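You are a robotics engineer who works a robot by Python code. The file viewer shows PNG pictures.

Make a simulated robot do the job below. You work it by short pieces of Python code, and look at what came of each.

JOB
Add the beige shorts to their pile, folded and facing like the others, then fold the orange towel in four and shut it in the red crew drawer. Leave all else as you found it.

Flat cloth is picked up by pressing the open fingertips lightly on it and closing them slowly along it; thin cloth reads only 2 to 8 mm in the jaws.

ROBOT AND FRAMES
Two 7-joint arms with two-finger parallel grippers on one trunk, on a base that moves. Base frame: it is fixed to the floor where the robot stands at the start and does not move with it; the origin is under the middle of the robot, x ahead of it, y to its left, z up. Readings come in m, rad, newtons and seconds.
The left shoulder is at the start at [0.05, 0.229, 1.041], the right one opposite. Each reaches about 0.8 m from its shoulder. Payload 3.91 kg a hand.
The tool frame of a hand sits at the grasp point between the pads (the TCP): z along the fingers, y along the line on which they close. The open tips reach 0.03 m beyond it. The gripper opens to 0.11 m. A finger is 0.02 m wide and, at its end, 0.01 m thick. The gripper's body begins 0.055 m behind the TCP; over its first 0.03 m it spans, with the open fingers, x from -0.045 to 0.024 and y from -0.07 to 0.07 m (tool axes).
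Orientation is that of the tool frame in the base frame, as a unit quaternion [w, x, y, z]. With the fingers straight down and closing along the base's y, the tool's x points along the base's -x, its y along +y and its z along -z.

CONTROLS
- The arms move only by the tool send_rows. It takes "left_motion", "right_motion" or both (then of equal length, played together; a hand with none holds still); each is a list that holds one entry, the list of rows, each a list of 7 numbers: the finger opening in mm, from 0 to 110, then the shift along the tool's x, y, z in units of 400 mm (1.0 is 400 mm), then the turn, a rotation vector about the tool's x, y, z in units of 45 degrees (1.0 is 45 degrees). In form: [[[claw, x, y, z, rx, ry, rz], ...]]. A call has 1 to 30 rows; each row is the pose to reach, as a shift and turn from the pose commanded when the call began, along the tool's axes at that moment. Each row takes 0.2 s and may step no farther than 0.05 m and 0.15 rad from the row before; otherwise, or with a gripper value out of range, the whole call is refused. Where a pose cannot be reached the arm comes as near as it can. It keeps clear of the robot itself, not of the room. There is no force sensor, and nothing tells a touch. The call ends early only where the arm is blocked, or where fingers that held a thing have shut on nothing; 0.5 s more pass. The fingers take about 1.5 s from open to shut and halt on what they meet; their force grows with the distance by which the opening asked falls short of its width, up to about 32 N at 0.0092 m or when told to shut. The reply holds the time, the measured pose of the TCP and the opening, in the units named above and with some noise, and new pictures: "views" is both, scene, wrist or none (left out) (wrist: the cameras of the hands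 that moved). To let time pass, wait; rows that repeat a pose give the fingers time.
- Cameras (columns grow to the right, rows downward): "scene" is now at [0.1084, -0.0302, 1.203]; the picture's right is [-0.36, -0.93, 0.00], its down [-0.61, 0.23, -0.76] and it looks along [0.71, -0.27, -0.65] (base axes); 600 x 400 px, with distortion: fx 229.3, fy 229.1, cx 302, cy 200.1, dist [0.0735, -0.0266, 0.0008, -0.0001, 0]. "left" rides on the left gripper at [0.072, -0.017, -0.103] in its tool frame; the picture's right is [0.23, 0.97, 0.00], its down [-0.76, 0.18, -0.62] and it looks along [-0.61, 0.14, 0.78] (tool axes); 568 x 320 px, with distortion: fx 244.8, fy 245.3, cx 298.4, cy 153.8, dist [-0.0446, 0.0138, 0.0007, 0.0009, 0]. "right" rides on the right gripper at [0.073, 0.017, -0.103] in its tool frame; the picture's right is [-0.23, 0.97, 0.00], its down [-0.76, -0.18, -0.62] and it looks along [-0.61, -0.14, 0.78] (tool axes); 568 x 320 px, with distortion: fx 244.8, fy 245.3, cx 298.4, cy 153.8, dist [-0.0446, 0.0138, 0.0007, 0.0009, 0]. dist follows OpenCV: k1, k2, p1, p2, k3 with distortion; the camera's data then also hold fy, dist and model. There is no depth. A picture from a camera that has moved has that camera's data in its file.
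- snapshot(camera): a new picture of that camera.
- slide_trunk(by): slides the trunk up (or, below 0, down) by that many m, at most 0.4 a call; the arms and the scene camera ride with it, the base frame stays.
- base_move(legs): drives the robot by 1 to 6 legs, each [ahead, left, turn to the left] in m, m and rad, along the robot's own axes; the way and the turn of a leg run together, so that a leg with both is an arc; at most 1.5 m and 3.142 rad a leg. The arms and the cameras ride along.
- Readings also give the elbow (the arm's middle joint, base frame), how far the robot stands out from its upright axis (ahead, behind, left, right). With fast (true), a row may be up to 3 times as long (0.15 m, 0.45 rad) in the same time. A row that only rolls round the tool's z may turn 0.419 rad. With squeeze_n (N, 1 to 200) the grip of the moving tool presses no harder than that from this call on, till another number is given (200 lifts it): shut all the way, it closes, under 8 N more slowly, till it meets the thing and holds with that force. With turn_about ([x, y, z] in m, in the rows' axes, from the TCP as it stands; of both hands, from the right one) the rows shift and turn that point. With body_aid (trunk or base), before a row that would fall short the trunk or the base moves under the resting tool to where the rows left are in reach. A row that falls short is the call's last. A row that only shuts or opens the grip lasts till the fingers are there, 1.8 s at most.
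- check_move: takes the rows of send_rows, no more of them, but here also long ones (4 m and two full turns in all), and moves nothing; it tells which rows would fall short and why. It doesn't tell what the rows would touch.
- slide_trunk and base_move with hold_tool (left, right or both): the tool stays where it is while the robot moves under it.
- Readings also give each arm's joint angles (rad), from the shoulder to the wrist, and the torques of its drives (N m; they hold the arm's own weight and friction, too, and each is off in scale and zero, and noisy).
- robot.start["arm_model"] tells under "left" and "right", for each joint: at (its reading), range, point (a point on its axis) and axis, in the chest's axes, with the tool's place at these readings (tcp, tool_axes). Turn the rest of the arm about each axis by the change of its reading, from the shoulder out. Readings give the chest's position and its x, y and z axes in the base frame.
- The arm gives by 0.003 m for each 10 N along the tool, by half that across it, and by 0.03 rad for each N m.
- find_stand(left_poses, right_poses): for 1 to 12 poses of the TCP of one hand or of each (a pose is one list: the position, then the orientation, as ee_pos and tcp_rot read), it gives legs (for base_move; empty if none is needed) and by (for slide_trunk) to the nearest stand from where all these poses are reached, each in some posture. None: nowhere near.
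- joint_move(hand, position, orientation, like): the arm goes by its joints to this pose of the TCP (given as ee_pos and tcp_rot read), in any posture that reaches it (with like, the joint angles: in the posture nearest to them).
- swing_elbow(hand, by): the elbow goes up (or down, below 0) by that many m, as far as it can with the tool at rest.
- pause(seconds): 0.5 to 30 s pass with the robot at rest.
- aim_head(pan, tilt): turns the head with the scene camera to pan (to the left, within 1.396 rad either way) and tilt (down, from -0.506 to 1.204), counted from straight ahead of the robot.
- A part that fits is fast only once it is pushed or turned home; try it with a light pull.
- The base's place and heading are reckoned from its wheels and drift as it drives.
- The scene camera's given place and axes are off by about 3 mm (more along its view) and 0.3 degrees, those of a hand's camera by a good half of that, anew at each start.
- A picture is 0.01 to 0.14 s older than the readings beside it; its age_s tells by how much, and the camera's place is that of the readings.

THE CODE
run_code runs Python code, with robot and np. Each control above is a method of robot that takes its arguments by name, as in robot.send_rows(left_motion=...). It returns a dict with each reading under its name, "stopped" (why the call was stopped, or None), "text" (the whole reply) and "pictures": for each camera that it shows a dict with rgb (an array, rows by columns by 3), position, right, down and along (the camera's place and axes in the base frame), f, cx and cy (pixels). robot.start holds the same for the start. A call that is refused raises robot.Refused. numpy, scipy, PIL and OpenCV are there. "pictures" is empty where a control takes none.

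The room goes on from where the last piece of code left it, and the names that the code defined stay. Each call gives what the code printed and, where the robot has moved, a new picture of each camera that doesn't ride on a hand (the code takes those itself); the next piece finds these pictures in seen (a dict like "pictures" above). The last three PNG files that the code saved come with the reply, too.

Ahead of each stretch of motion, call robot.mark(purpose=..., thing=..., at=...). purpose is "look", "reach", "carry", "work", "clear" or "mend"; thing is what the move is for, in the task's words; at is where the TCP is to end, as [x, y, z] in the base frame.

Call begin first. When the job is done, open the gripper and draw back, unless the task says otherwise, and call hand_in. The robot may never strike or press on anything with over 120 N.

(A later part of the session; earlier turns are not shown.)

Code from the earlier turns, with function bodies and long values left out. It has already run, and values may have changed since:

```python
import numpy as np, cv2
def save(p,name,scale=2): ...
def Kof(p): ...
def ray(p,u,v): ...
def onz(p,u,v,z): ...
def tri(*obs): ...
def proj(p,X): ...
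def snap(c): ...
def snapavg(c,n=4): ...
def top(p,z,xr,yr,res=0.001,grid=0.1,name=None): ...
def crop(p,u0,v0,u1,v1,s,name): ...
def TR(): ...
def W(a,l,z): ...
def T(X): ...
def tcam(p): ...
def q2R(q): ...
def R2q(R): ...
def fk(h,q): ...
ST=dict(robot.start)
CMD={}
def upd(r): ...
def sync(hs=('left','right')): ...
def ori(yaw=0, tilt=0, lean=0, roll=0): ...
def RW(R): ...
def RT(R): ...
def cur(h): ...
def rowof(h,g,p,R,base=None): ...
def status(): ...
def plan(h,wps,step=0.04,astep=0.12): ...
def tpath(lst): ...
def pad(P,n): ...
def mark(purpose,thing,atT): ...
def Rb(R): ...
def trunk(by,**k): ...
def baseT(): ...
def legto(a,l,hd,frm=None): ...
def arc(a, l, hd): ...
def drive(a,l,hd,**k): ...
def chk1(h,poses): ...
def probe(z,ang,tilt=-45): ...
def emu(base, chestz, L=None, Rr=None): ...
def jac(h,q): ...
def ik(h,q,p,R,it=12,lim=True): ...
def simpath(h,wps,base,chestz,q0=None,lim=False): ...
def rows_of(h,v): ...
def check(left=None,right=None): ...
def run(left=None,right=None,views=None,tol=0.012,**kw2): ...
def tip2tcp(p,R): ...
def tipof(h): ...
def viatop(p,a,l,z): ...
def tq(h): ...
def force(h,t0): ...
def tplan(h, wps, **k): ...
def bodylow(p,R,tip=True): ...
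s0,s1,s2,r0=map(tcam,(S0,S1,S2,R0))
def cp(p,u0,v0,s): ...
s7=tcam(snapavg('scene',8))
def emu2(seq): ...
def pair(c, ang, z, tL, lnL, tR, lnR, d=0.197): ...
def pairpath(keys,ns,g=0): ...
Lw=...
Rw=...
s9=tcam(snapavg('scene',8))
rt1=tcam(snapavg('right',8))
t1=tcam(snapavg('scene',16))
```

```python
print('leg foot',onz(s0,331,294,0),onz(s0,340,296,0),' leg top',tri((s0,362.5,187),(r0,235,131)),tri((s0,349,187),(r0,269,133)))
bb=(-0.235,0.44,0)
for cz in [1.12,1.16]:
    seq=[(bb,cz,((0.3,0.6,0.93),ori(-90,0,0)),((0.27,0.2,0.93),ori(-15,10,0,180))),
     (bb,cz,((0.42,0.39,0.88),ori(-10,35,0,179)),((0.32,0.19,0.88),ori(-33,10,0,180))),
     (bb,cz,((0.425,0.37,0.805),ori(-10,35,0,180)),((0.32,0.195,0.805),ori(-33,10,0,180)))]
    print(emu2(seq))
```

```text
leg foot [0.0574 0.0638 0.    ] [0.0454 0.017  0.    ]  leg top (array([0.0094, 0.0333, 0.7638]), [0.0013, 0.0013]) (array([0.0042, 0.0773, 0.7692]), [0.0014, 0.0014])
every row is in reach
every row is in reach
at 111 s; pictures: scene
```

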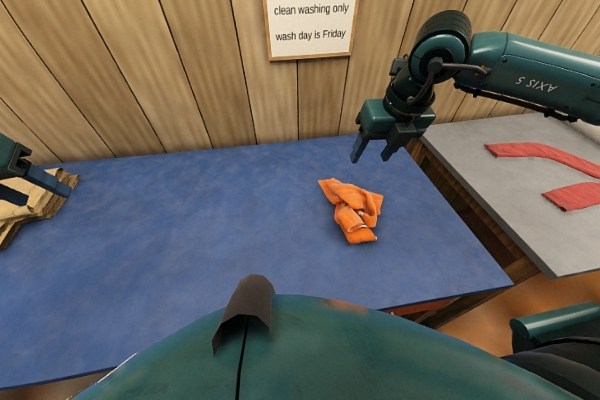

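```python
mark('reach','orange towel',(0.41,0.385,0.90))
drive(-0.228,0.42,0)
RL=ori(-10,42,0,180);RR=ori(-33,10,0,180)
Lw=tplan('left',[((0.33,0.56,0.96),ori(-5,28,0,90),50,14),((0.42,0.385,0.875),RL,42,14)])
Rw=tplan('right',[((0.32,0.19,0.875),RR,50,28)])
if check(Lw,Rw): r=run(Lw,Rw)
status()
la=tcam(snapavg('left',6));ra=tcam(snapavg('right',6));save(la,'a.png');save(ra,'b.png')
top(la,0.803,(0.33,0.50),(0.27,0.46),res=0.0002,name='c.png',grid=0.02)
```

```text
None [-0.2246  0.4228 -0.0053]
28 rows: every row is in reach
left T [0.4    0.388  0.8972] err [-0.3 -0.5 -0.1] w 0.0423 z [ 0.66 -0.11 -0.75] y [-0.17 -0.99 -0.  ] q [ 1.45 -0.03 -2.14  1.03  0.88 -0.72 -1.66] elb [0.13 0.62 1.19]
right T [0.3152 0.1928 0.9042] err [-0.4 -0.1 -0.3] w 0.05 z [ 0.15 -0.09 -0.98] y [-0.55 -0.84 -0.01] q [ 1.29  0.66 -1.62  1.42 -1.94  1.29  1.41] elb [0.07 0.02 1.17]
base T [-0.2246  0.4225] hd -0.3 chest z 1.2405 out [0.66, 0.3, 0.3, 0.47] t 118.9 stopped None
at 119 s; pictures: scene, a.png, b.png, c.png
```

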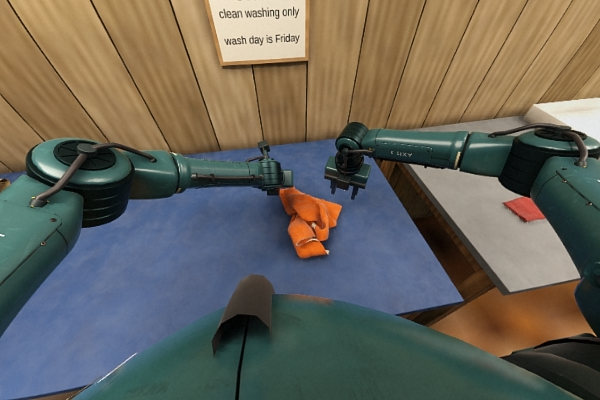

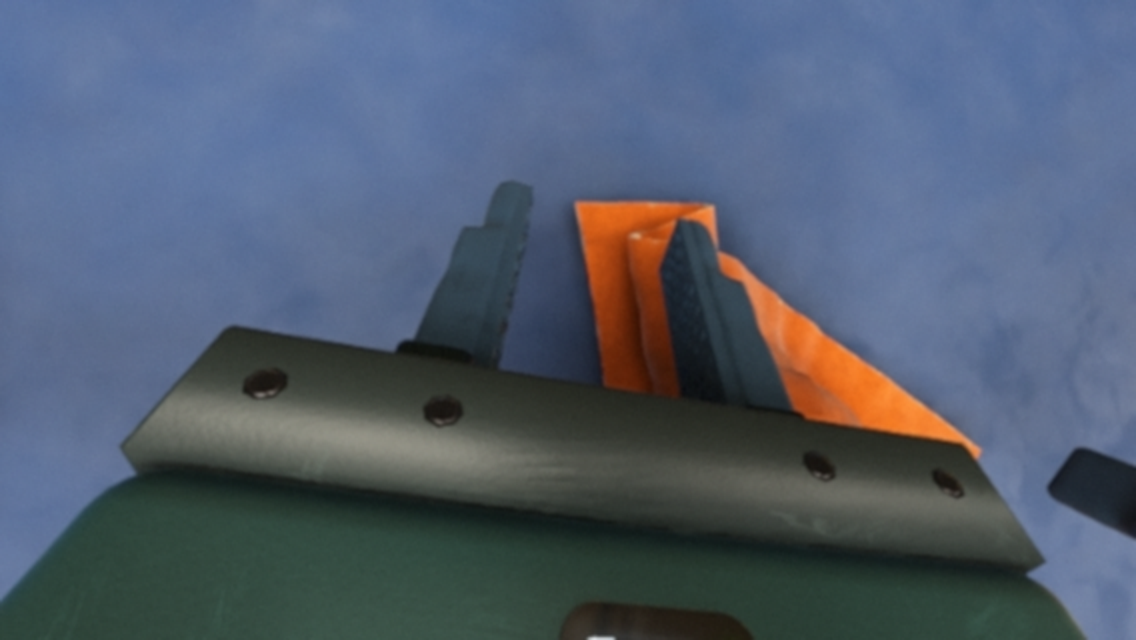

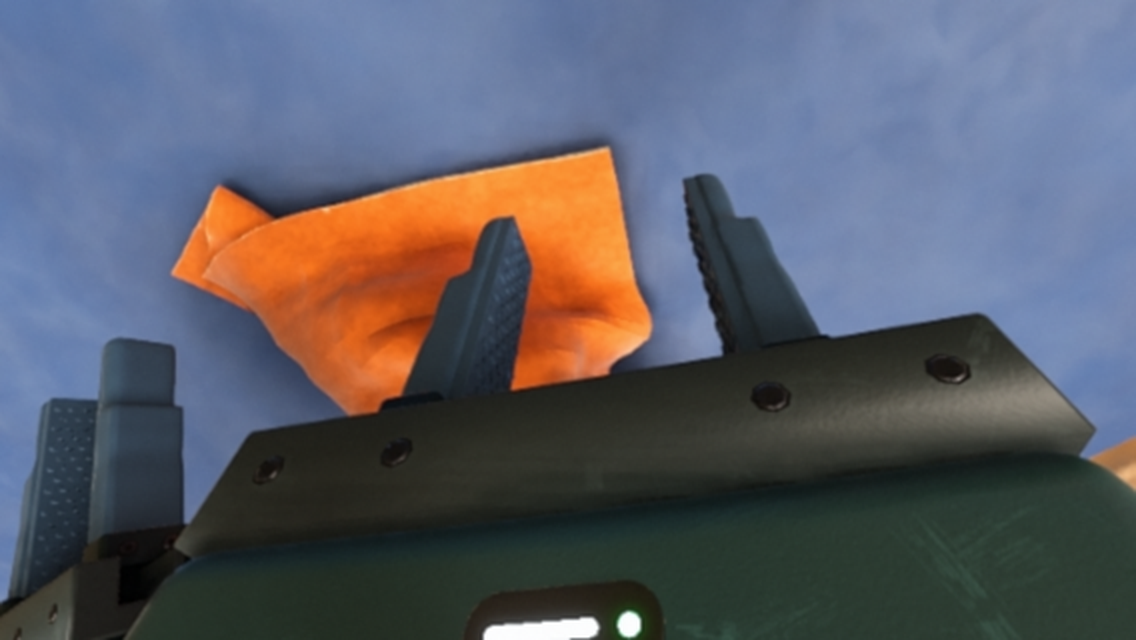

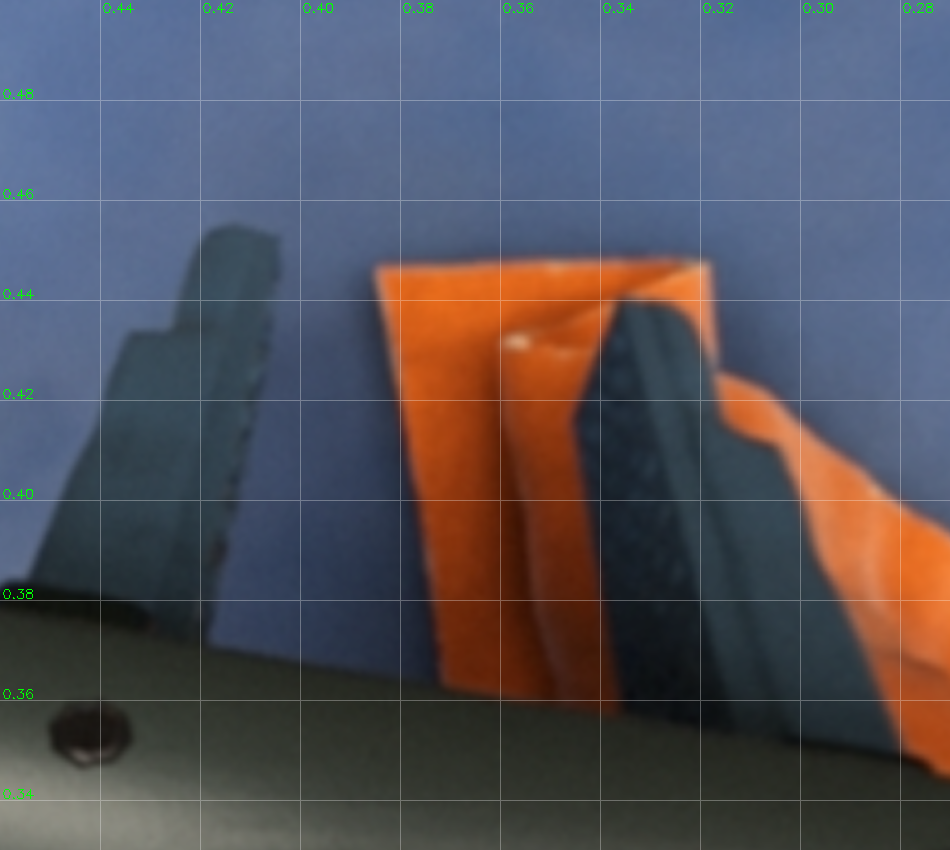

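```python
status()
print('A',tri((la,287.5,100.5),(ra,86,137)))
print('pleat left',tri((la,314.5,117),(ra,102,138)))
print('pleat right',tri((la,357,103),(ra,110,92.5)))
print('B',tri((la,490,226),(ra,304.5,73.5)))
for n,(u,v) in dict(B=(304.5,73.5),Blong=(318,140),Bshort=(230,87)).items(): print(n,onz(ra,u,v,0.804))
top(ra,0.804,(0.23,0.48),(0.14,0.42),res=0.0003,name='a.png',grid=0.02)
```

```text
left T [0.4    0.388  0.8972] err [-0.3 -0.5 -0.1] w 0.0423 z [ 0.66 -0.11 -0.75] y [-0.17 -0.99 -0.  ] q [ 1.45 -0.03 -2.14  1.03  0.88 -0.72 -1.66] elb [0.13 0.62 1.19]
right T [0.3152 0.1928 0.9042] err [-0.4 -0.1 -0.3] w 0.05 z [ 0.15 -0.09 -0.98] y [-0.55 -0.84 -0.01] q [ 1.29  0.66 -1.62  1.42 -1.94  1.29  1.41] elb [0.07 0.02 1.17]
base T [-0.2246  0.4225] hd -0.3 chest z 1.2405 out [0.66, 0.3, 0.3, 0.47] t 118.9 stopped None
A (array([0.4457, 0.3846, 0.8028]), [0.0008, 0.0008])
pleat left (array([0.4288, 0.3619, 0.8135]), [0.0011, 0.0011])
pleat right (array([0.4454, 0.3188, 0.8045]), [0.001, 0.001])
B (array([0.3267, 0.1802, 0.8096]), [0.0004, 0.0004])
B [0.3264 0.181  0.804 ]
Blong [0.2734 0.216  0.804 ]
Bshort [0.3654 0.2353 0.804 ]
at 119 s; pictures: a.png
```

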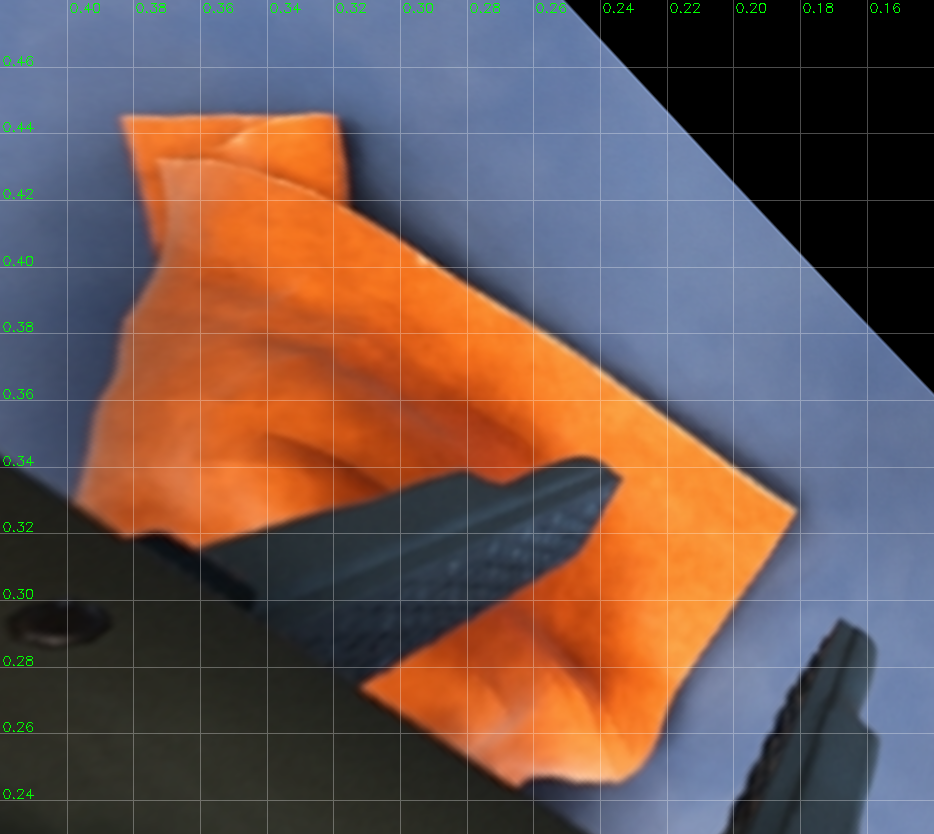

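```python
mark('reach','orange towel',(0.32,0.205,0.83))
u=np.array([0.574,0.819,0]);RR=ori(-35,10,2.5,180)
cB=np.array([0.3226,0.2008,0])
Rw=tplan('right',[(cB+[0,0,0.82],RR,42,3),(cB+[0,0,0.806],RR,42,2),(cB+[0,0,0.801],RR,42,1)])
if check(None,Rw): r=run(None,Rw)
status()
e=ST['right_ee_pos'][2]-CMD['right'][0][2];print('press',e)
save(snapavg('right'),'b.png')
```

```text
6 rows: every row is in reach
left T [0.3992 0.3883 0.8981] err [-1.  -0.2  0.8] w 0.0423 z [ 0.66 -0.11 -0.74] y [-0.17 -0.99 -0.  ] q [ 1.44 -0.03 -2.14  1.03  0.88 -0.72 -1.66] elb [0.13 0.62 1.19]
right T [0.317  0.203  0.8335] err [-0.6  0.3  3. ] w 0.042 z [ 0.17 -0.06 -0.98] y [-0.58 -0.82 -0.05] q [ 1.18  0.58 -1.66  1.28 -2.    1.12  1.44] elb [0.07 0.04 1.13]
base T [-0.2246  0.4225] hd -0.3 chest z 1.2412 out [0.66, 0.3, 0.3, 0.45] t 120.4 stopped None
press 0.0029838869725937744
at 121 s; pictures: scene, b.png
```

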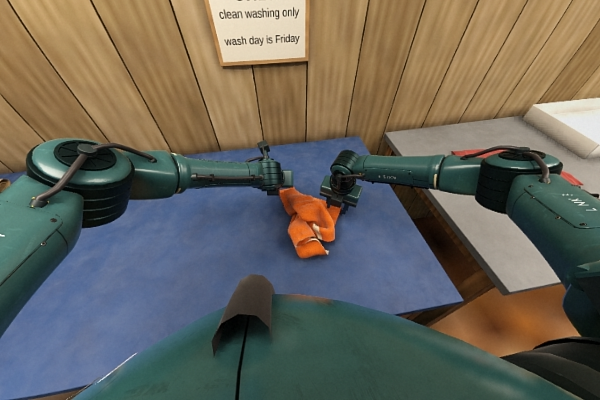

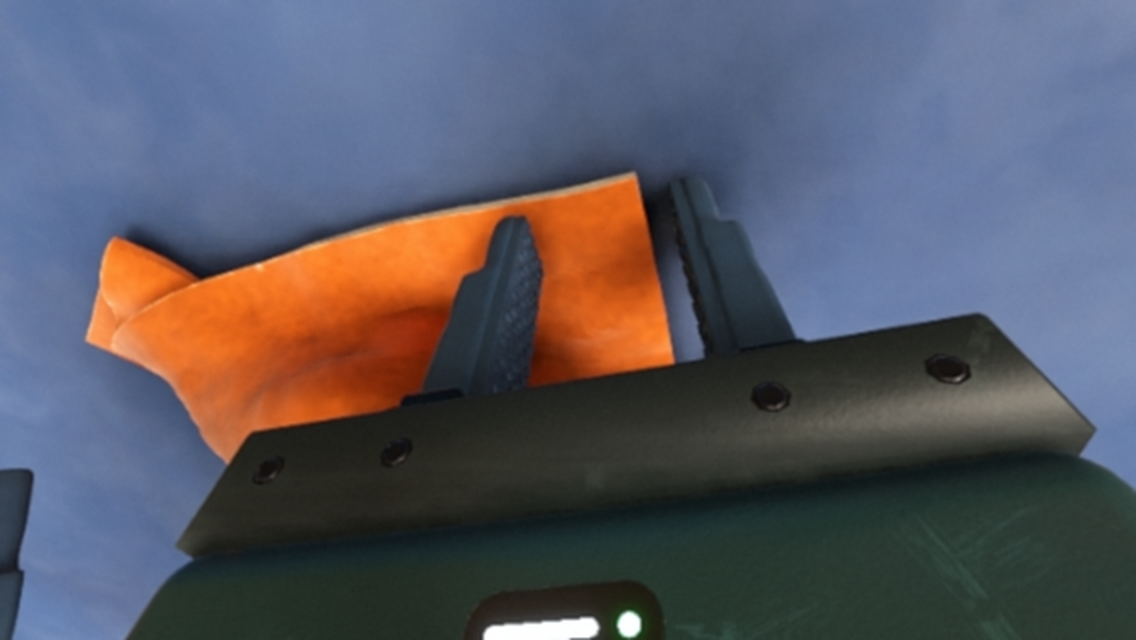

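```python
mark('work','orange towel',(0.30,0.14,0.87))
Rw=tplan('right',[(cB+[0,0,0.801]+u*0.016,RR,10,8),(cB+[0,0,0.801]+u*0.019,RR,0,1),(None,None,0,1)])
r=run(None,Rw);print(ST['right_width'])
save(snapavg('right'),'b.png')
if ST['right_width']>0.0012:
    c2=cB+u*0.019
    r=run(None,tplan('right',[(c2+[-0.003,-0.008,0.82],RR,0,2),(c2+[-0.02,-0.07,0.835],ori(-25,10,8,180),0,5)]))
status()
la=tcam(snapavg('left',6));save(la,'a.png')
top(la,0.803,(0.33,0.50),(0.25,0.44),res=0.0002,name='c.png',grid=0.02)
```

```text
0.0042
left T [0.4001 0.3885 0.8977] err [-0.1  0.   0.4] w 0.0423 z [ 0.66 -0.11 -0.74] y [-0.17 -0.99 -0.  ] q [ 1.45 -0.03 -2.14  1.03  0.88 -0.72 -1.66] elb [0.13 0.62 1.19]
right T [0.3074 0.1453 0.8638] err [ 0.3  0.5 -0.5] w 0.0042 z [ 0.21  0.05 -0.98] y [-0.42 -0.9  -0.14] q [ 1.18  0.82 -1.6   1.42 -1.9   1.03  1.14] elb [ 0.03 -0.02  1.16]
base T [-0.2246  0.4225] hd -0.3 chest z 1.2411 out [0.66, 0.3, 0.3, 0.5] t 125.0 stopped None
at 125 s; pictures: scene, b.png, a.png, c.png
```

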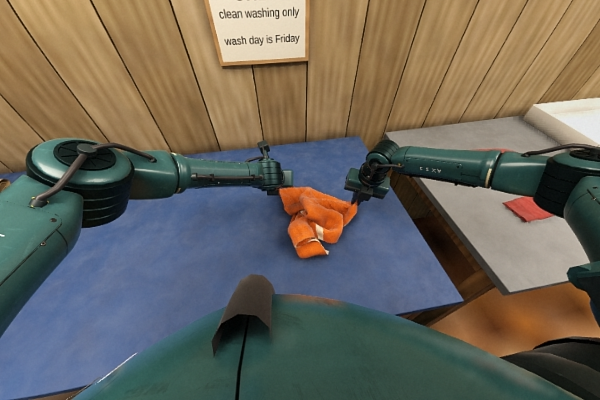

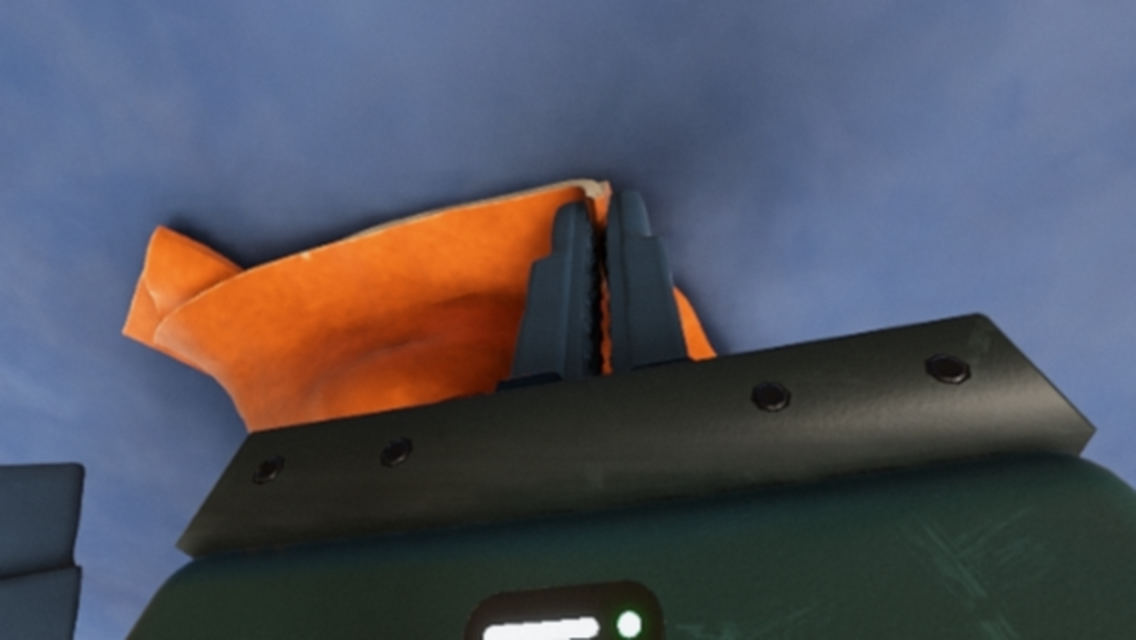

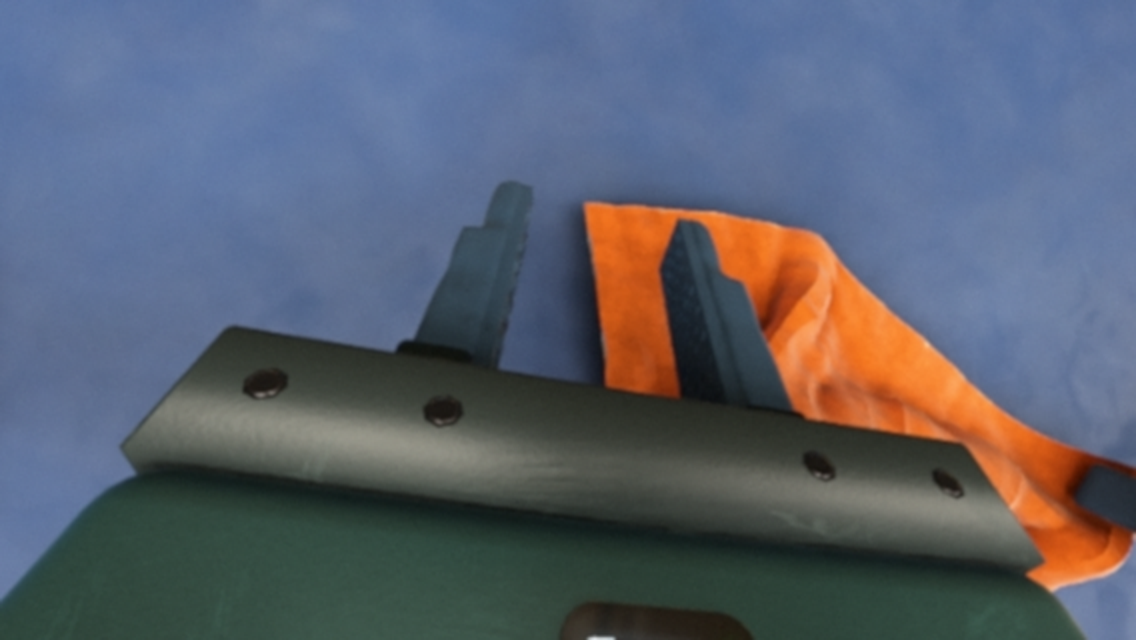

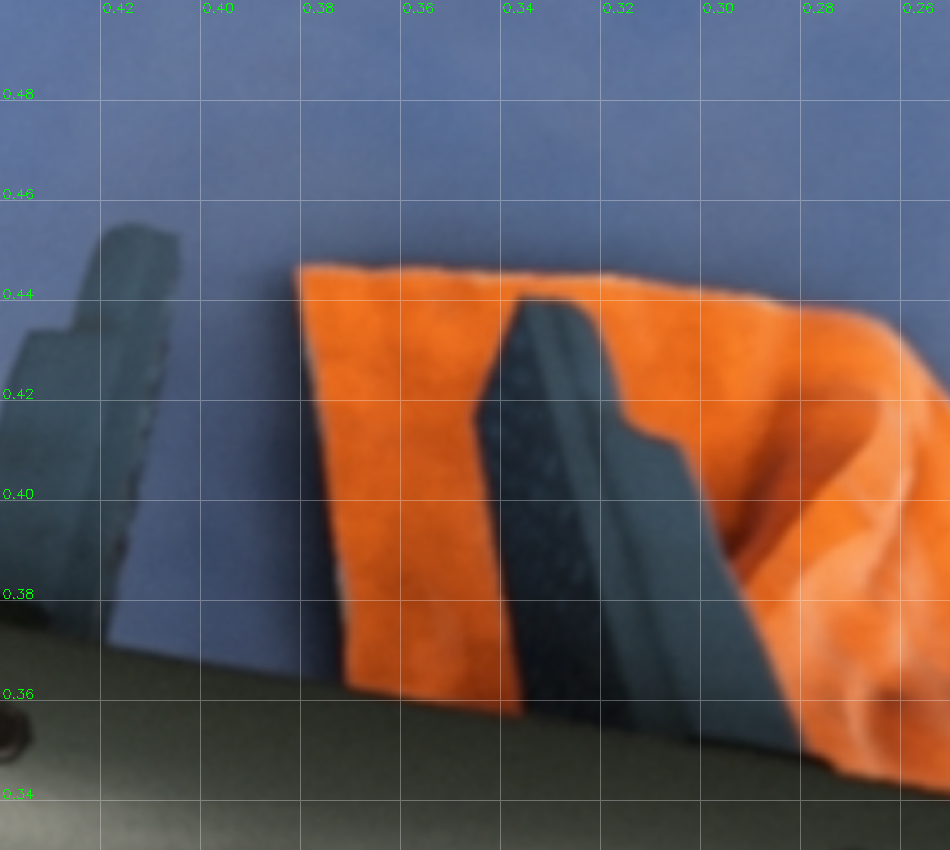

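```python
mark('reach','orange towel',(0.417,0.364,0.83))
RL=ori(2,36,-2.5,180);cA=np.array([0.436,0.364,0])
Lw=tplan('left',[(cA+[0,0.002,0.828],RL,42,3),(cA+[0,0,0.812],RL,42,2),(cA+[0,0,0.806],RL,42,1)])
if check(Lw): r=run(Lw)
status()
e=ST['left_ee_pos'][2]-CMD['left'][0][2];print('press',e)
save(snapavg('left'),'a.png')
```

```text
6 rows: left hand would fall short: row 5, 6 (row 5: the arm would meet the robot's body; short by 0.005 m and 0.0 rad; the last pose is in reach with the trunk moved by -0.05 m; with body_aid the robot looks for a place from which the rows are in reach)
left T [0.4001 0.3885 0.8977] err [-0.1  0.   0.4] w 0.0423 z [ 0.66 -0.11 -0.74] y [-0.17 -0.99 -0.  ] q [ 1.45 -0.03 -2.14  1.03  0.88 -0.72 -1.66] elb [0.13 0.62 1.19]
right T [0.3074 0.1453 0.8638] err [ 0.3  0.5 -0.5] w 0.0042 z [ 0.21  0.05 -0.98] y [-0.42 -0.9  -0.14] q [ 1.18  0.82 -1.6   1.42 -1.9   1.03  1.14] elb [ 0.03 -0.02  1.16]
base T [-0.2246  0.4225] hd -0.3 chest z 1.2411 out [0.66, 0.3, 0.3, 0.5] t 125.0 stopped None
press 0.00040565523567825945
at 125 s; pictures: scene, a.png
```

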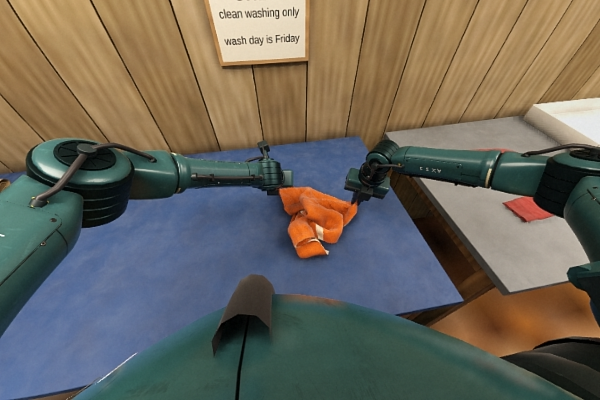

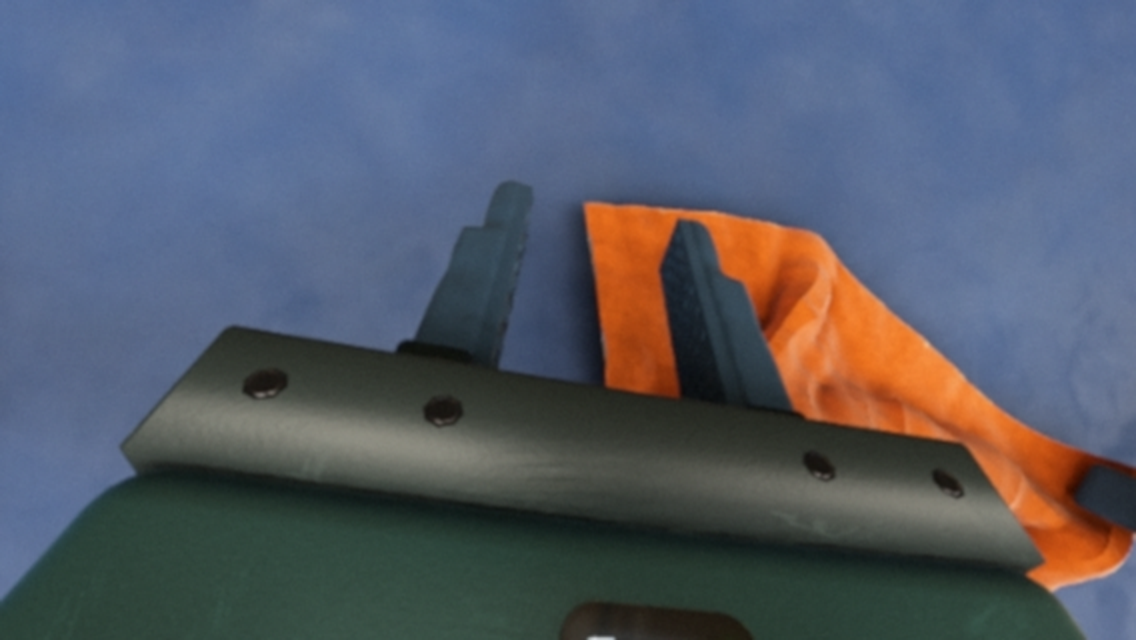

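```python
for yaw,tl in [(-5,42),(-10,42),(-10,46),(-15,46)]:
    RL=ori(yaw,tl,-2.5,180);uA=-RL.apply([0,1,0])*np.array([1,1,0])
    Lw=tplan('left',[(cA+[0,0.002,0.828],RL,42,3),(cA+[0,0,0.812],RL,42,2),(cA+[0,0,0.805],RL,42,1),(cA+[0,0,0.805]-uA*0.02,RL,42,1)])
    print(yaw,tl,uA);check(Lw)
```

```text
-5 42 [ 0.0871  0.9952 -0.    ]
7 rows: every row is in reach
-10 42 [ 0.1735  0.9839 -0.    ]
7 rows: every row is in reach
-10 46 [ 0.1735  0.9839 -0.    ]
7 rows: every row is in reach
-15 46 [ 0.2586  0.965  -0.    ]
7 rows: every row is in reach
at 125 s; pictures: scene
```

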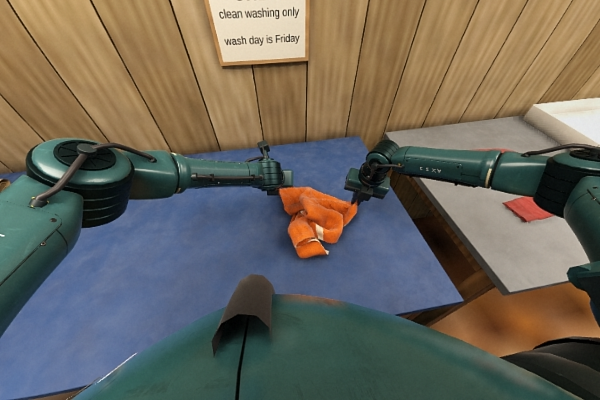

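```python
mark('reach','orange towel',(0.416,0.35,0.83))
RL=ori(-5,42,-2.5,180);uA=np.array([0.087,0.996,0])
r=run(tplan('left',[(cA+[0,0.002,0.828],RL,42,3),(cA+[0,0,0.813],RL,42,2),(cA+[0,0,0.8075],RL,42,1)]))
e=ST['left_ee_pos'][2]-CMD['left'][0][2];print('press',e)
z=0.8075
if e<0.0015:
    z=0.8035;r=run(tplan('left',[(cA+[0,0,z],RL,42,1)]));e=ST['left_ee_pos'][2]-CMD['left'][0][2];print('press',e)
save(snapavg('left'),'b.png')
if e>0.001:
    z=z+e-0.003
    mark('work','orange towel',(0.414,0.345,0.83))
    r=run(tplan('left',[(cA+[0,0,z]-uA*0.016,RL,10,8),(cA+[0,0,z]-uA*0.019,RL,0,1),(None,None,0,1)]))
status();save(snapavg('left'),'a.png')
```

```text
press 0.004326874511871415
left T [0.4156 0.348  0.8343] err [1.1 0.2 3.2] w 0.0046 z [ 0.67 -0.09 -0.74] y [-0.08 -1.    0.05] q [ 1.14 -0.34 -2.03  0.35  0.94 -0.59 -1.91] elb [0.08 0.53 1.11]
right T [0.3069 0.1451 0.8645] err [-0.2  0.3  0.2] w 0.0042 z [ 0.21  0.05 -0.98] y [-0.42 -0.9  -0.14] q [ 1.18  0.82 -1.6   1.42 -1.9   1.03  1.14] elb [ 0.03 -0.02  1.16]
base T [-0.2246  0.4225] hd -0.3 chest z 1.2411 out [0.67, 0.3, 0.3, 0.5] t 129.1 stopped None
at 129 s; pictures: scene, b.png, a.png
```

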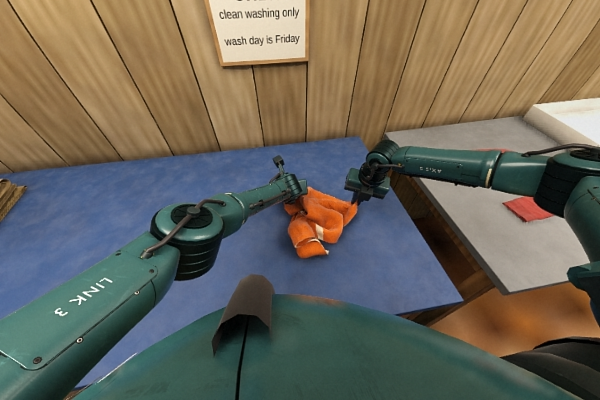

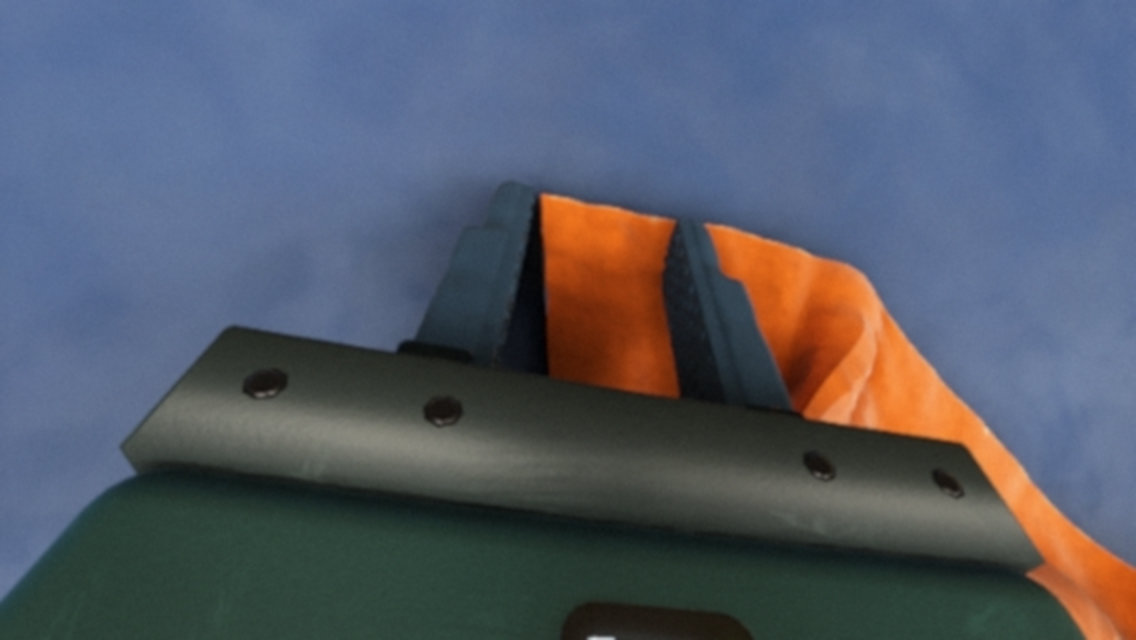

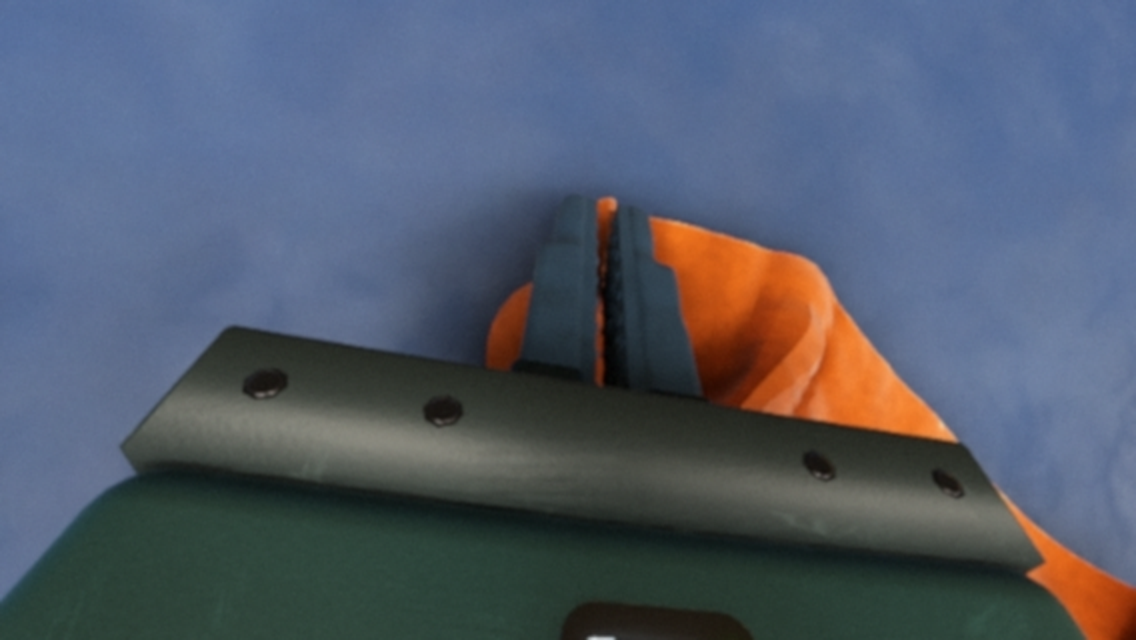

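```python
mark('work','orange towel',(0.36,0.545,1.36))
Lw=tplan('left',[((0.43,0.355,0.86),ori(-8,42,-5,180),0,3),((0.40,0.45,1.05),ori(-8,50,-10,180),0,8),((0.38,0.543,1.25),ori(0,58,-10,180),0,8),((0.38,0.543,1.35),ori(0,62,-10,180),0,4)])
Rw=tplan('right',[((0.32,0.14,0.87),ori(-22,12,10,180),0,3),((0.35,0.212,1.05),ori(-10,25,10,180),0,8),((0.38,0.298,1.25),ori(0,36,10,180),0,8),((0.38,0.298,1.35),ori(0,40,10,180),0,4)])
if check(Lw,Rw): r=run(Lw,Rw)
status();t2=tcam(snapavg('scene',6));save(t2,'c.png');save(snapavg('left'),'a.png');save(snapavg('right'),'b.png')
```

```text
23 rows: every row is in reach
left T [0.3535 0.5457 1.3641] err [-0.   0.3  0.2] w 0.0038 z [ 0.88 -0.08 -0.47] y [ 0.   -0.98  0.17] q [ 2.25  0.62 -1.77  1.72  1.19 -1.13 -1.79] elb [0.03 0.82 1.4 ]
right T [0.3612 0.2936 1.3731] err [ 0.5 -0.4  0.5] w 0.0042 z [ 0.64  0.13 -0.76] y [ 0.   -0.99 -0.17] q [ 1.99  0.48 -1.29  1.32 -1.76  1.55  0.91] elb [0.08 0.07 1.36]
base T [-0.2246  0.4225] hd -0.3 chest z 1.2404 out [0.62, 0.3, 0.46, 0.42] t 134.0 stopped None
at 138 s; pictures: scene, c.png, a.png, b.png
```

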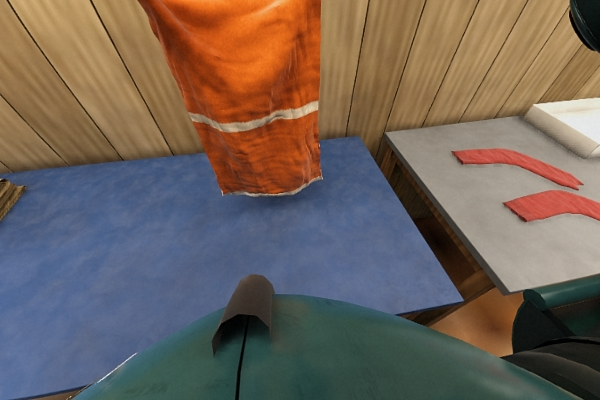

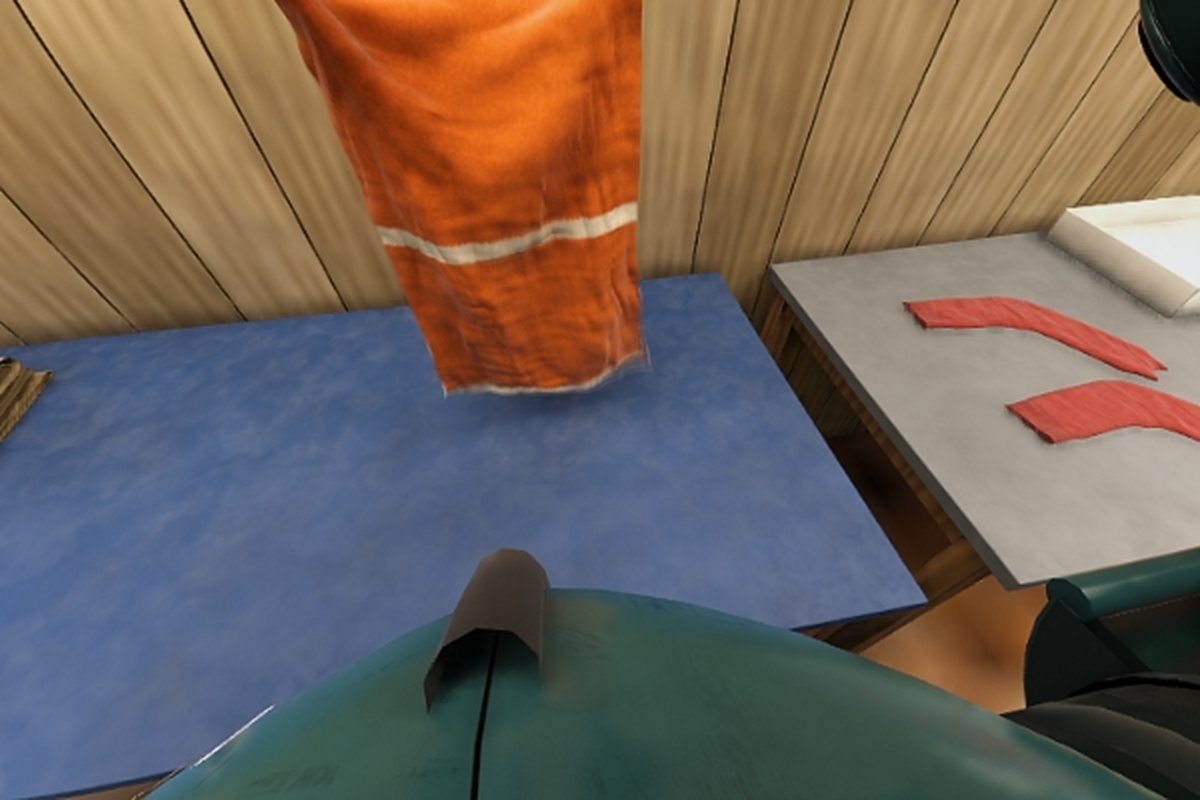

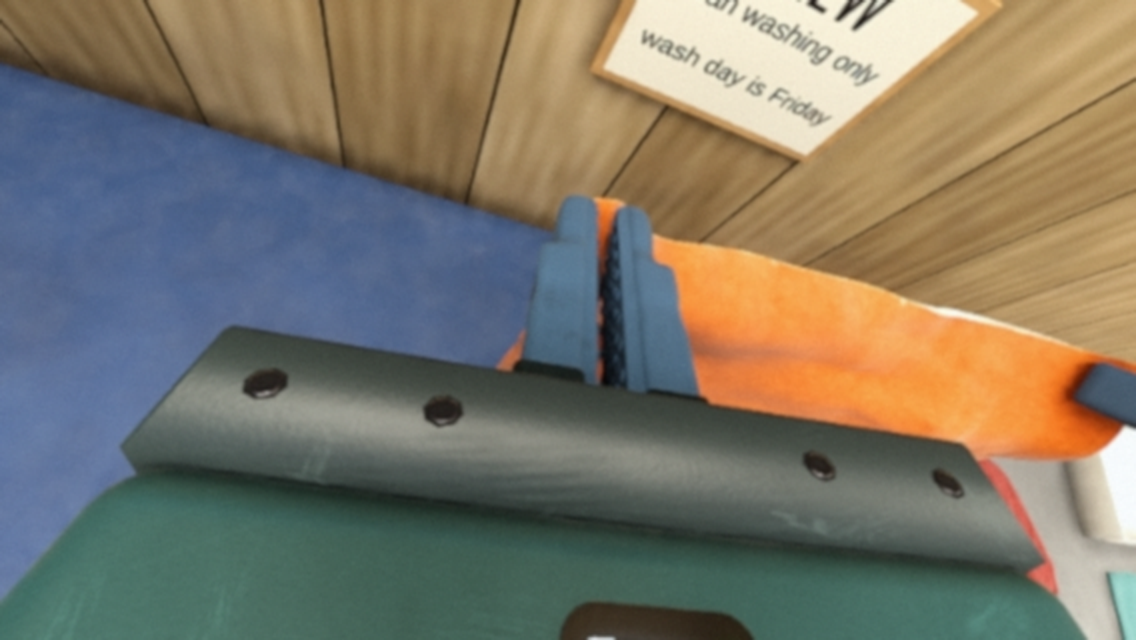

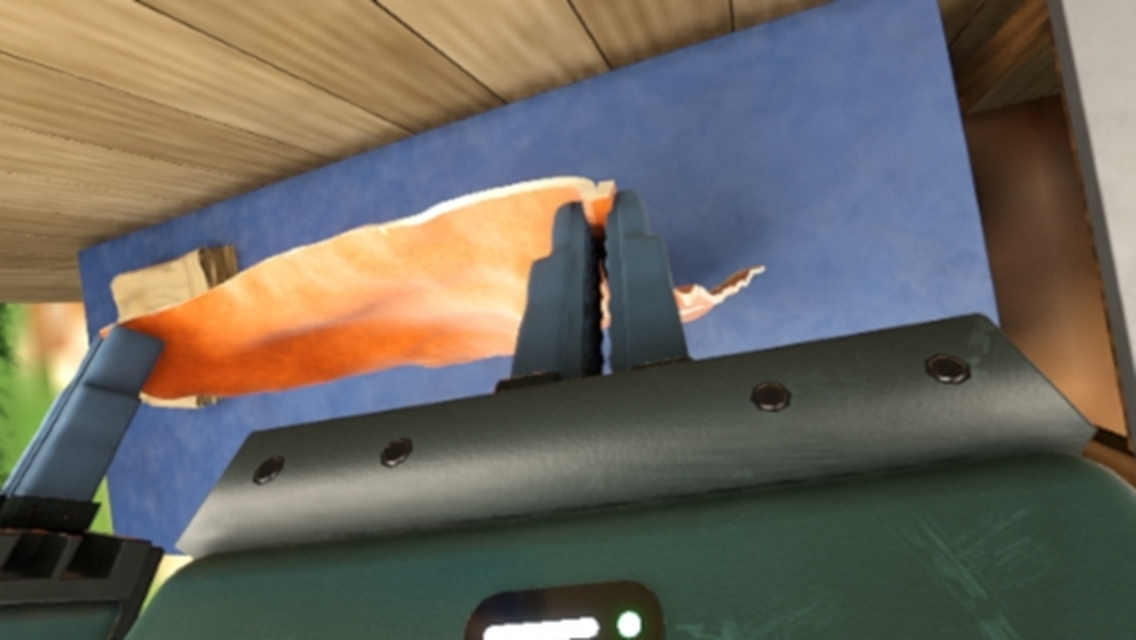

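```python
t2=tcam(snap('scene'));r4=tcam(snap('right'));crop(t2,170,80,350,220,7,'a.png');crop(r4,280,90,420,190,8,'b.png')
def ona(p,u,v,a):
    o,d=ray(p,u,v);return o+d*(a-o[0])/d[0]
for a in [0.36,0.38,0.40]: print(a,ona(t2,222,196,a),ona(t2,323,179,a),ona(t2,265,196,a))
print(tri((t2,323,180),(r4,381,134)))
```

```text
0.36 [0.36   0.5402 0.9028] [0.36   0.2426 0.9124] [0.36   0.4216 0.8763]
0.38 [0.38   0.5457 0.8825] [0.38   0.2358 0.8925] [0.38   0.4222 0.8549]
0.4 [0.4    0.5513 0.8622] [0.4    0.2289 0.8726] [0.4    0.4228 0.8335]
(array([0.383 , 0.2388, 0.8864]), [0.0041, 0.0041])
at 138 s; pictures: a.png, b.png
```

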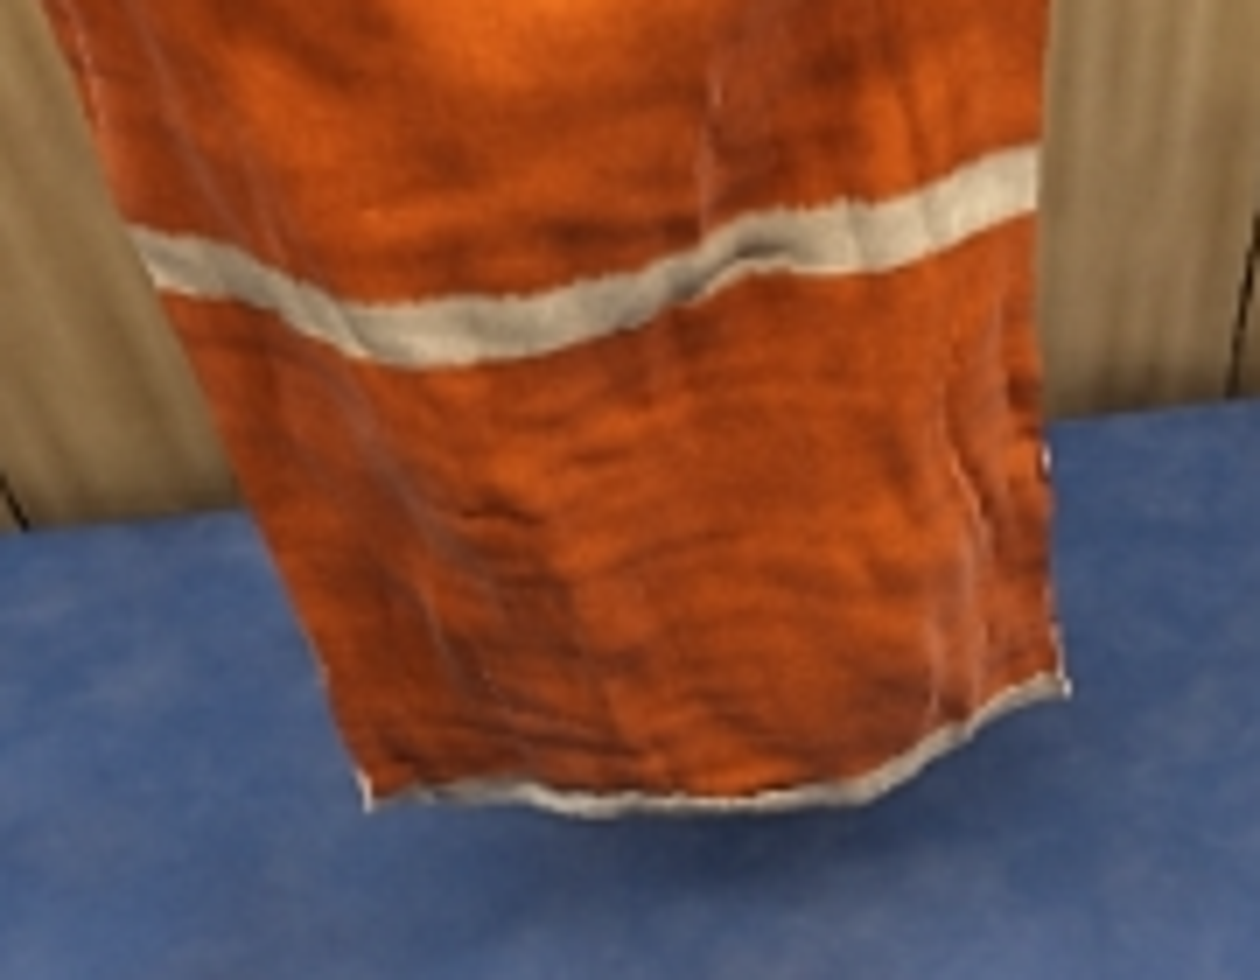

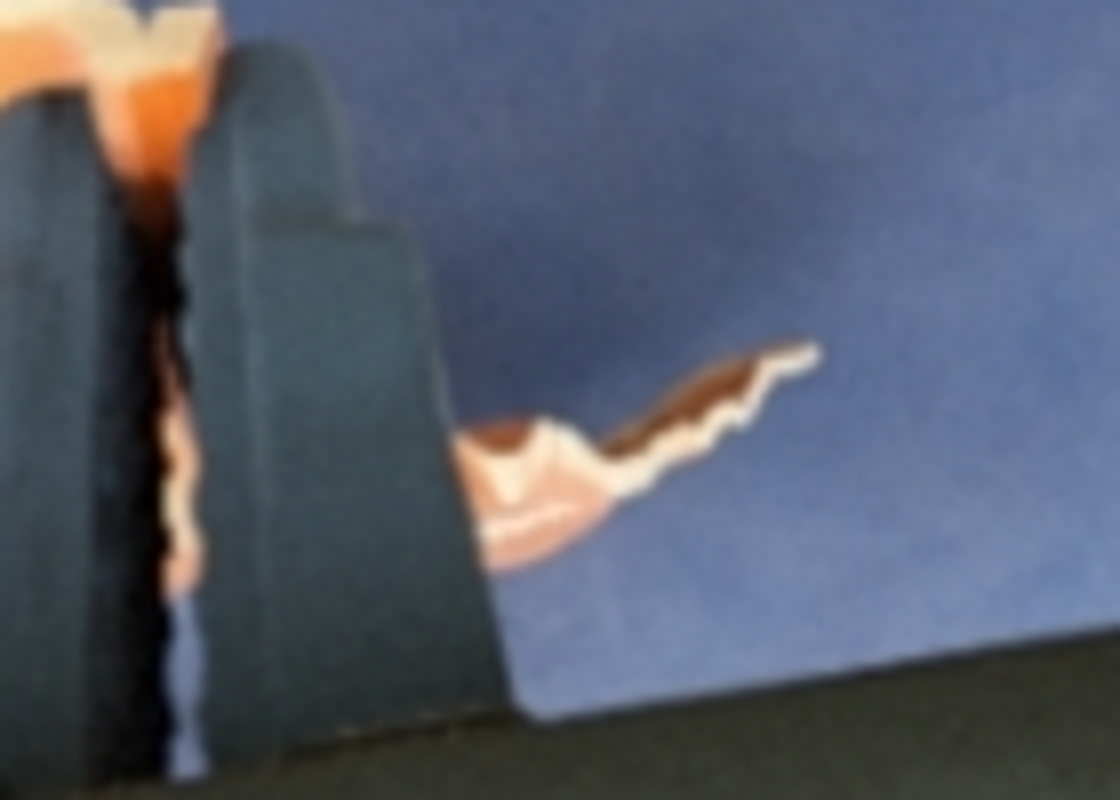

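```python
mark('work','orange towel',(-0.08,0.55,1.05))
def tw(a,z,tl,tr,n,dz=-0.012,da=0.0,c=0.43,d=0.247):
    return ((a,c+d/2,z),ori(0,tl,-10,180),0,n),((a+da,c-d/2,z+dz),ori(0,tr,10,180),0,n)
K=[tw(0.385,1.29,62,40,3),tw(0.355,1.255,58,40,3),tw(0.24,1.14,38,28,7),tw(0.125,1.03,18,15,7,dz=-0.008,da=0.008)]
Lw=tplan('left',[k[0] for k in K]);Rw=tplan('right',[k[1] for k in K])
if check(Lw,Rw):
    r=run(Lw,Rw)
    if not r['bad']: drive(-0.43,0.42,0)
status();t3=tcam(snapavg('scene',4));save(t3,'c.png');save(snapavg('right'),'b.png')
top(t3,0.804,(-0.05,0.5),(0.15,0.7),res=0.0006,name='a.png',grid=0.05)
print(tipof('left'),tipof('right'))
```

```text
20 rows: every row is in reach
None [-0.4289  0.4216  0.0027]
left T [-0.0905  0.5598  1.0589] err [0. 0. 0.] w 0.0038 z [ 0.31 -0.17 -0.94] y [ 0.   -0.98  0.18] q [ 1.95  0.89 -1.99  2.46  1.3  -1.14 -1.48] elb [-0.18  0.88  1.31]
right T [-0.0795  0.3023  1.0513] err [0. 0. 0.] w 0.0042 z [ 0.26  0.17 -0.95] y [ 0.   -0.99 -0.17] q [ 1.5   0.86 -1.53  2.38 -1.87  1.41  1.56] elb [-0.16 -0.03  1.23]
base T [-0.4289  0.4216] hd 0.2 chest z 1.2402 out [0.42, 0.3, 0.52, 0.51] t 144.3 stopped None
[-0.0812  0.5548  1.0308] [-0.0718  0.3073  1.0227]
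at 145 s; pictures: scene, c.png, b.png, a.png
```

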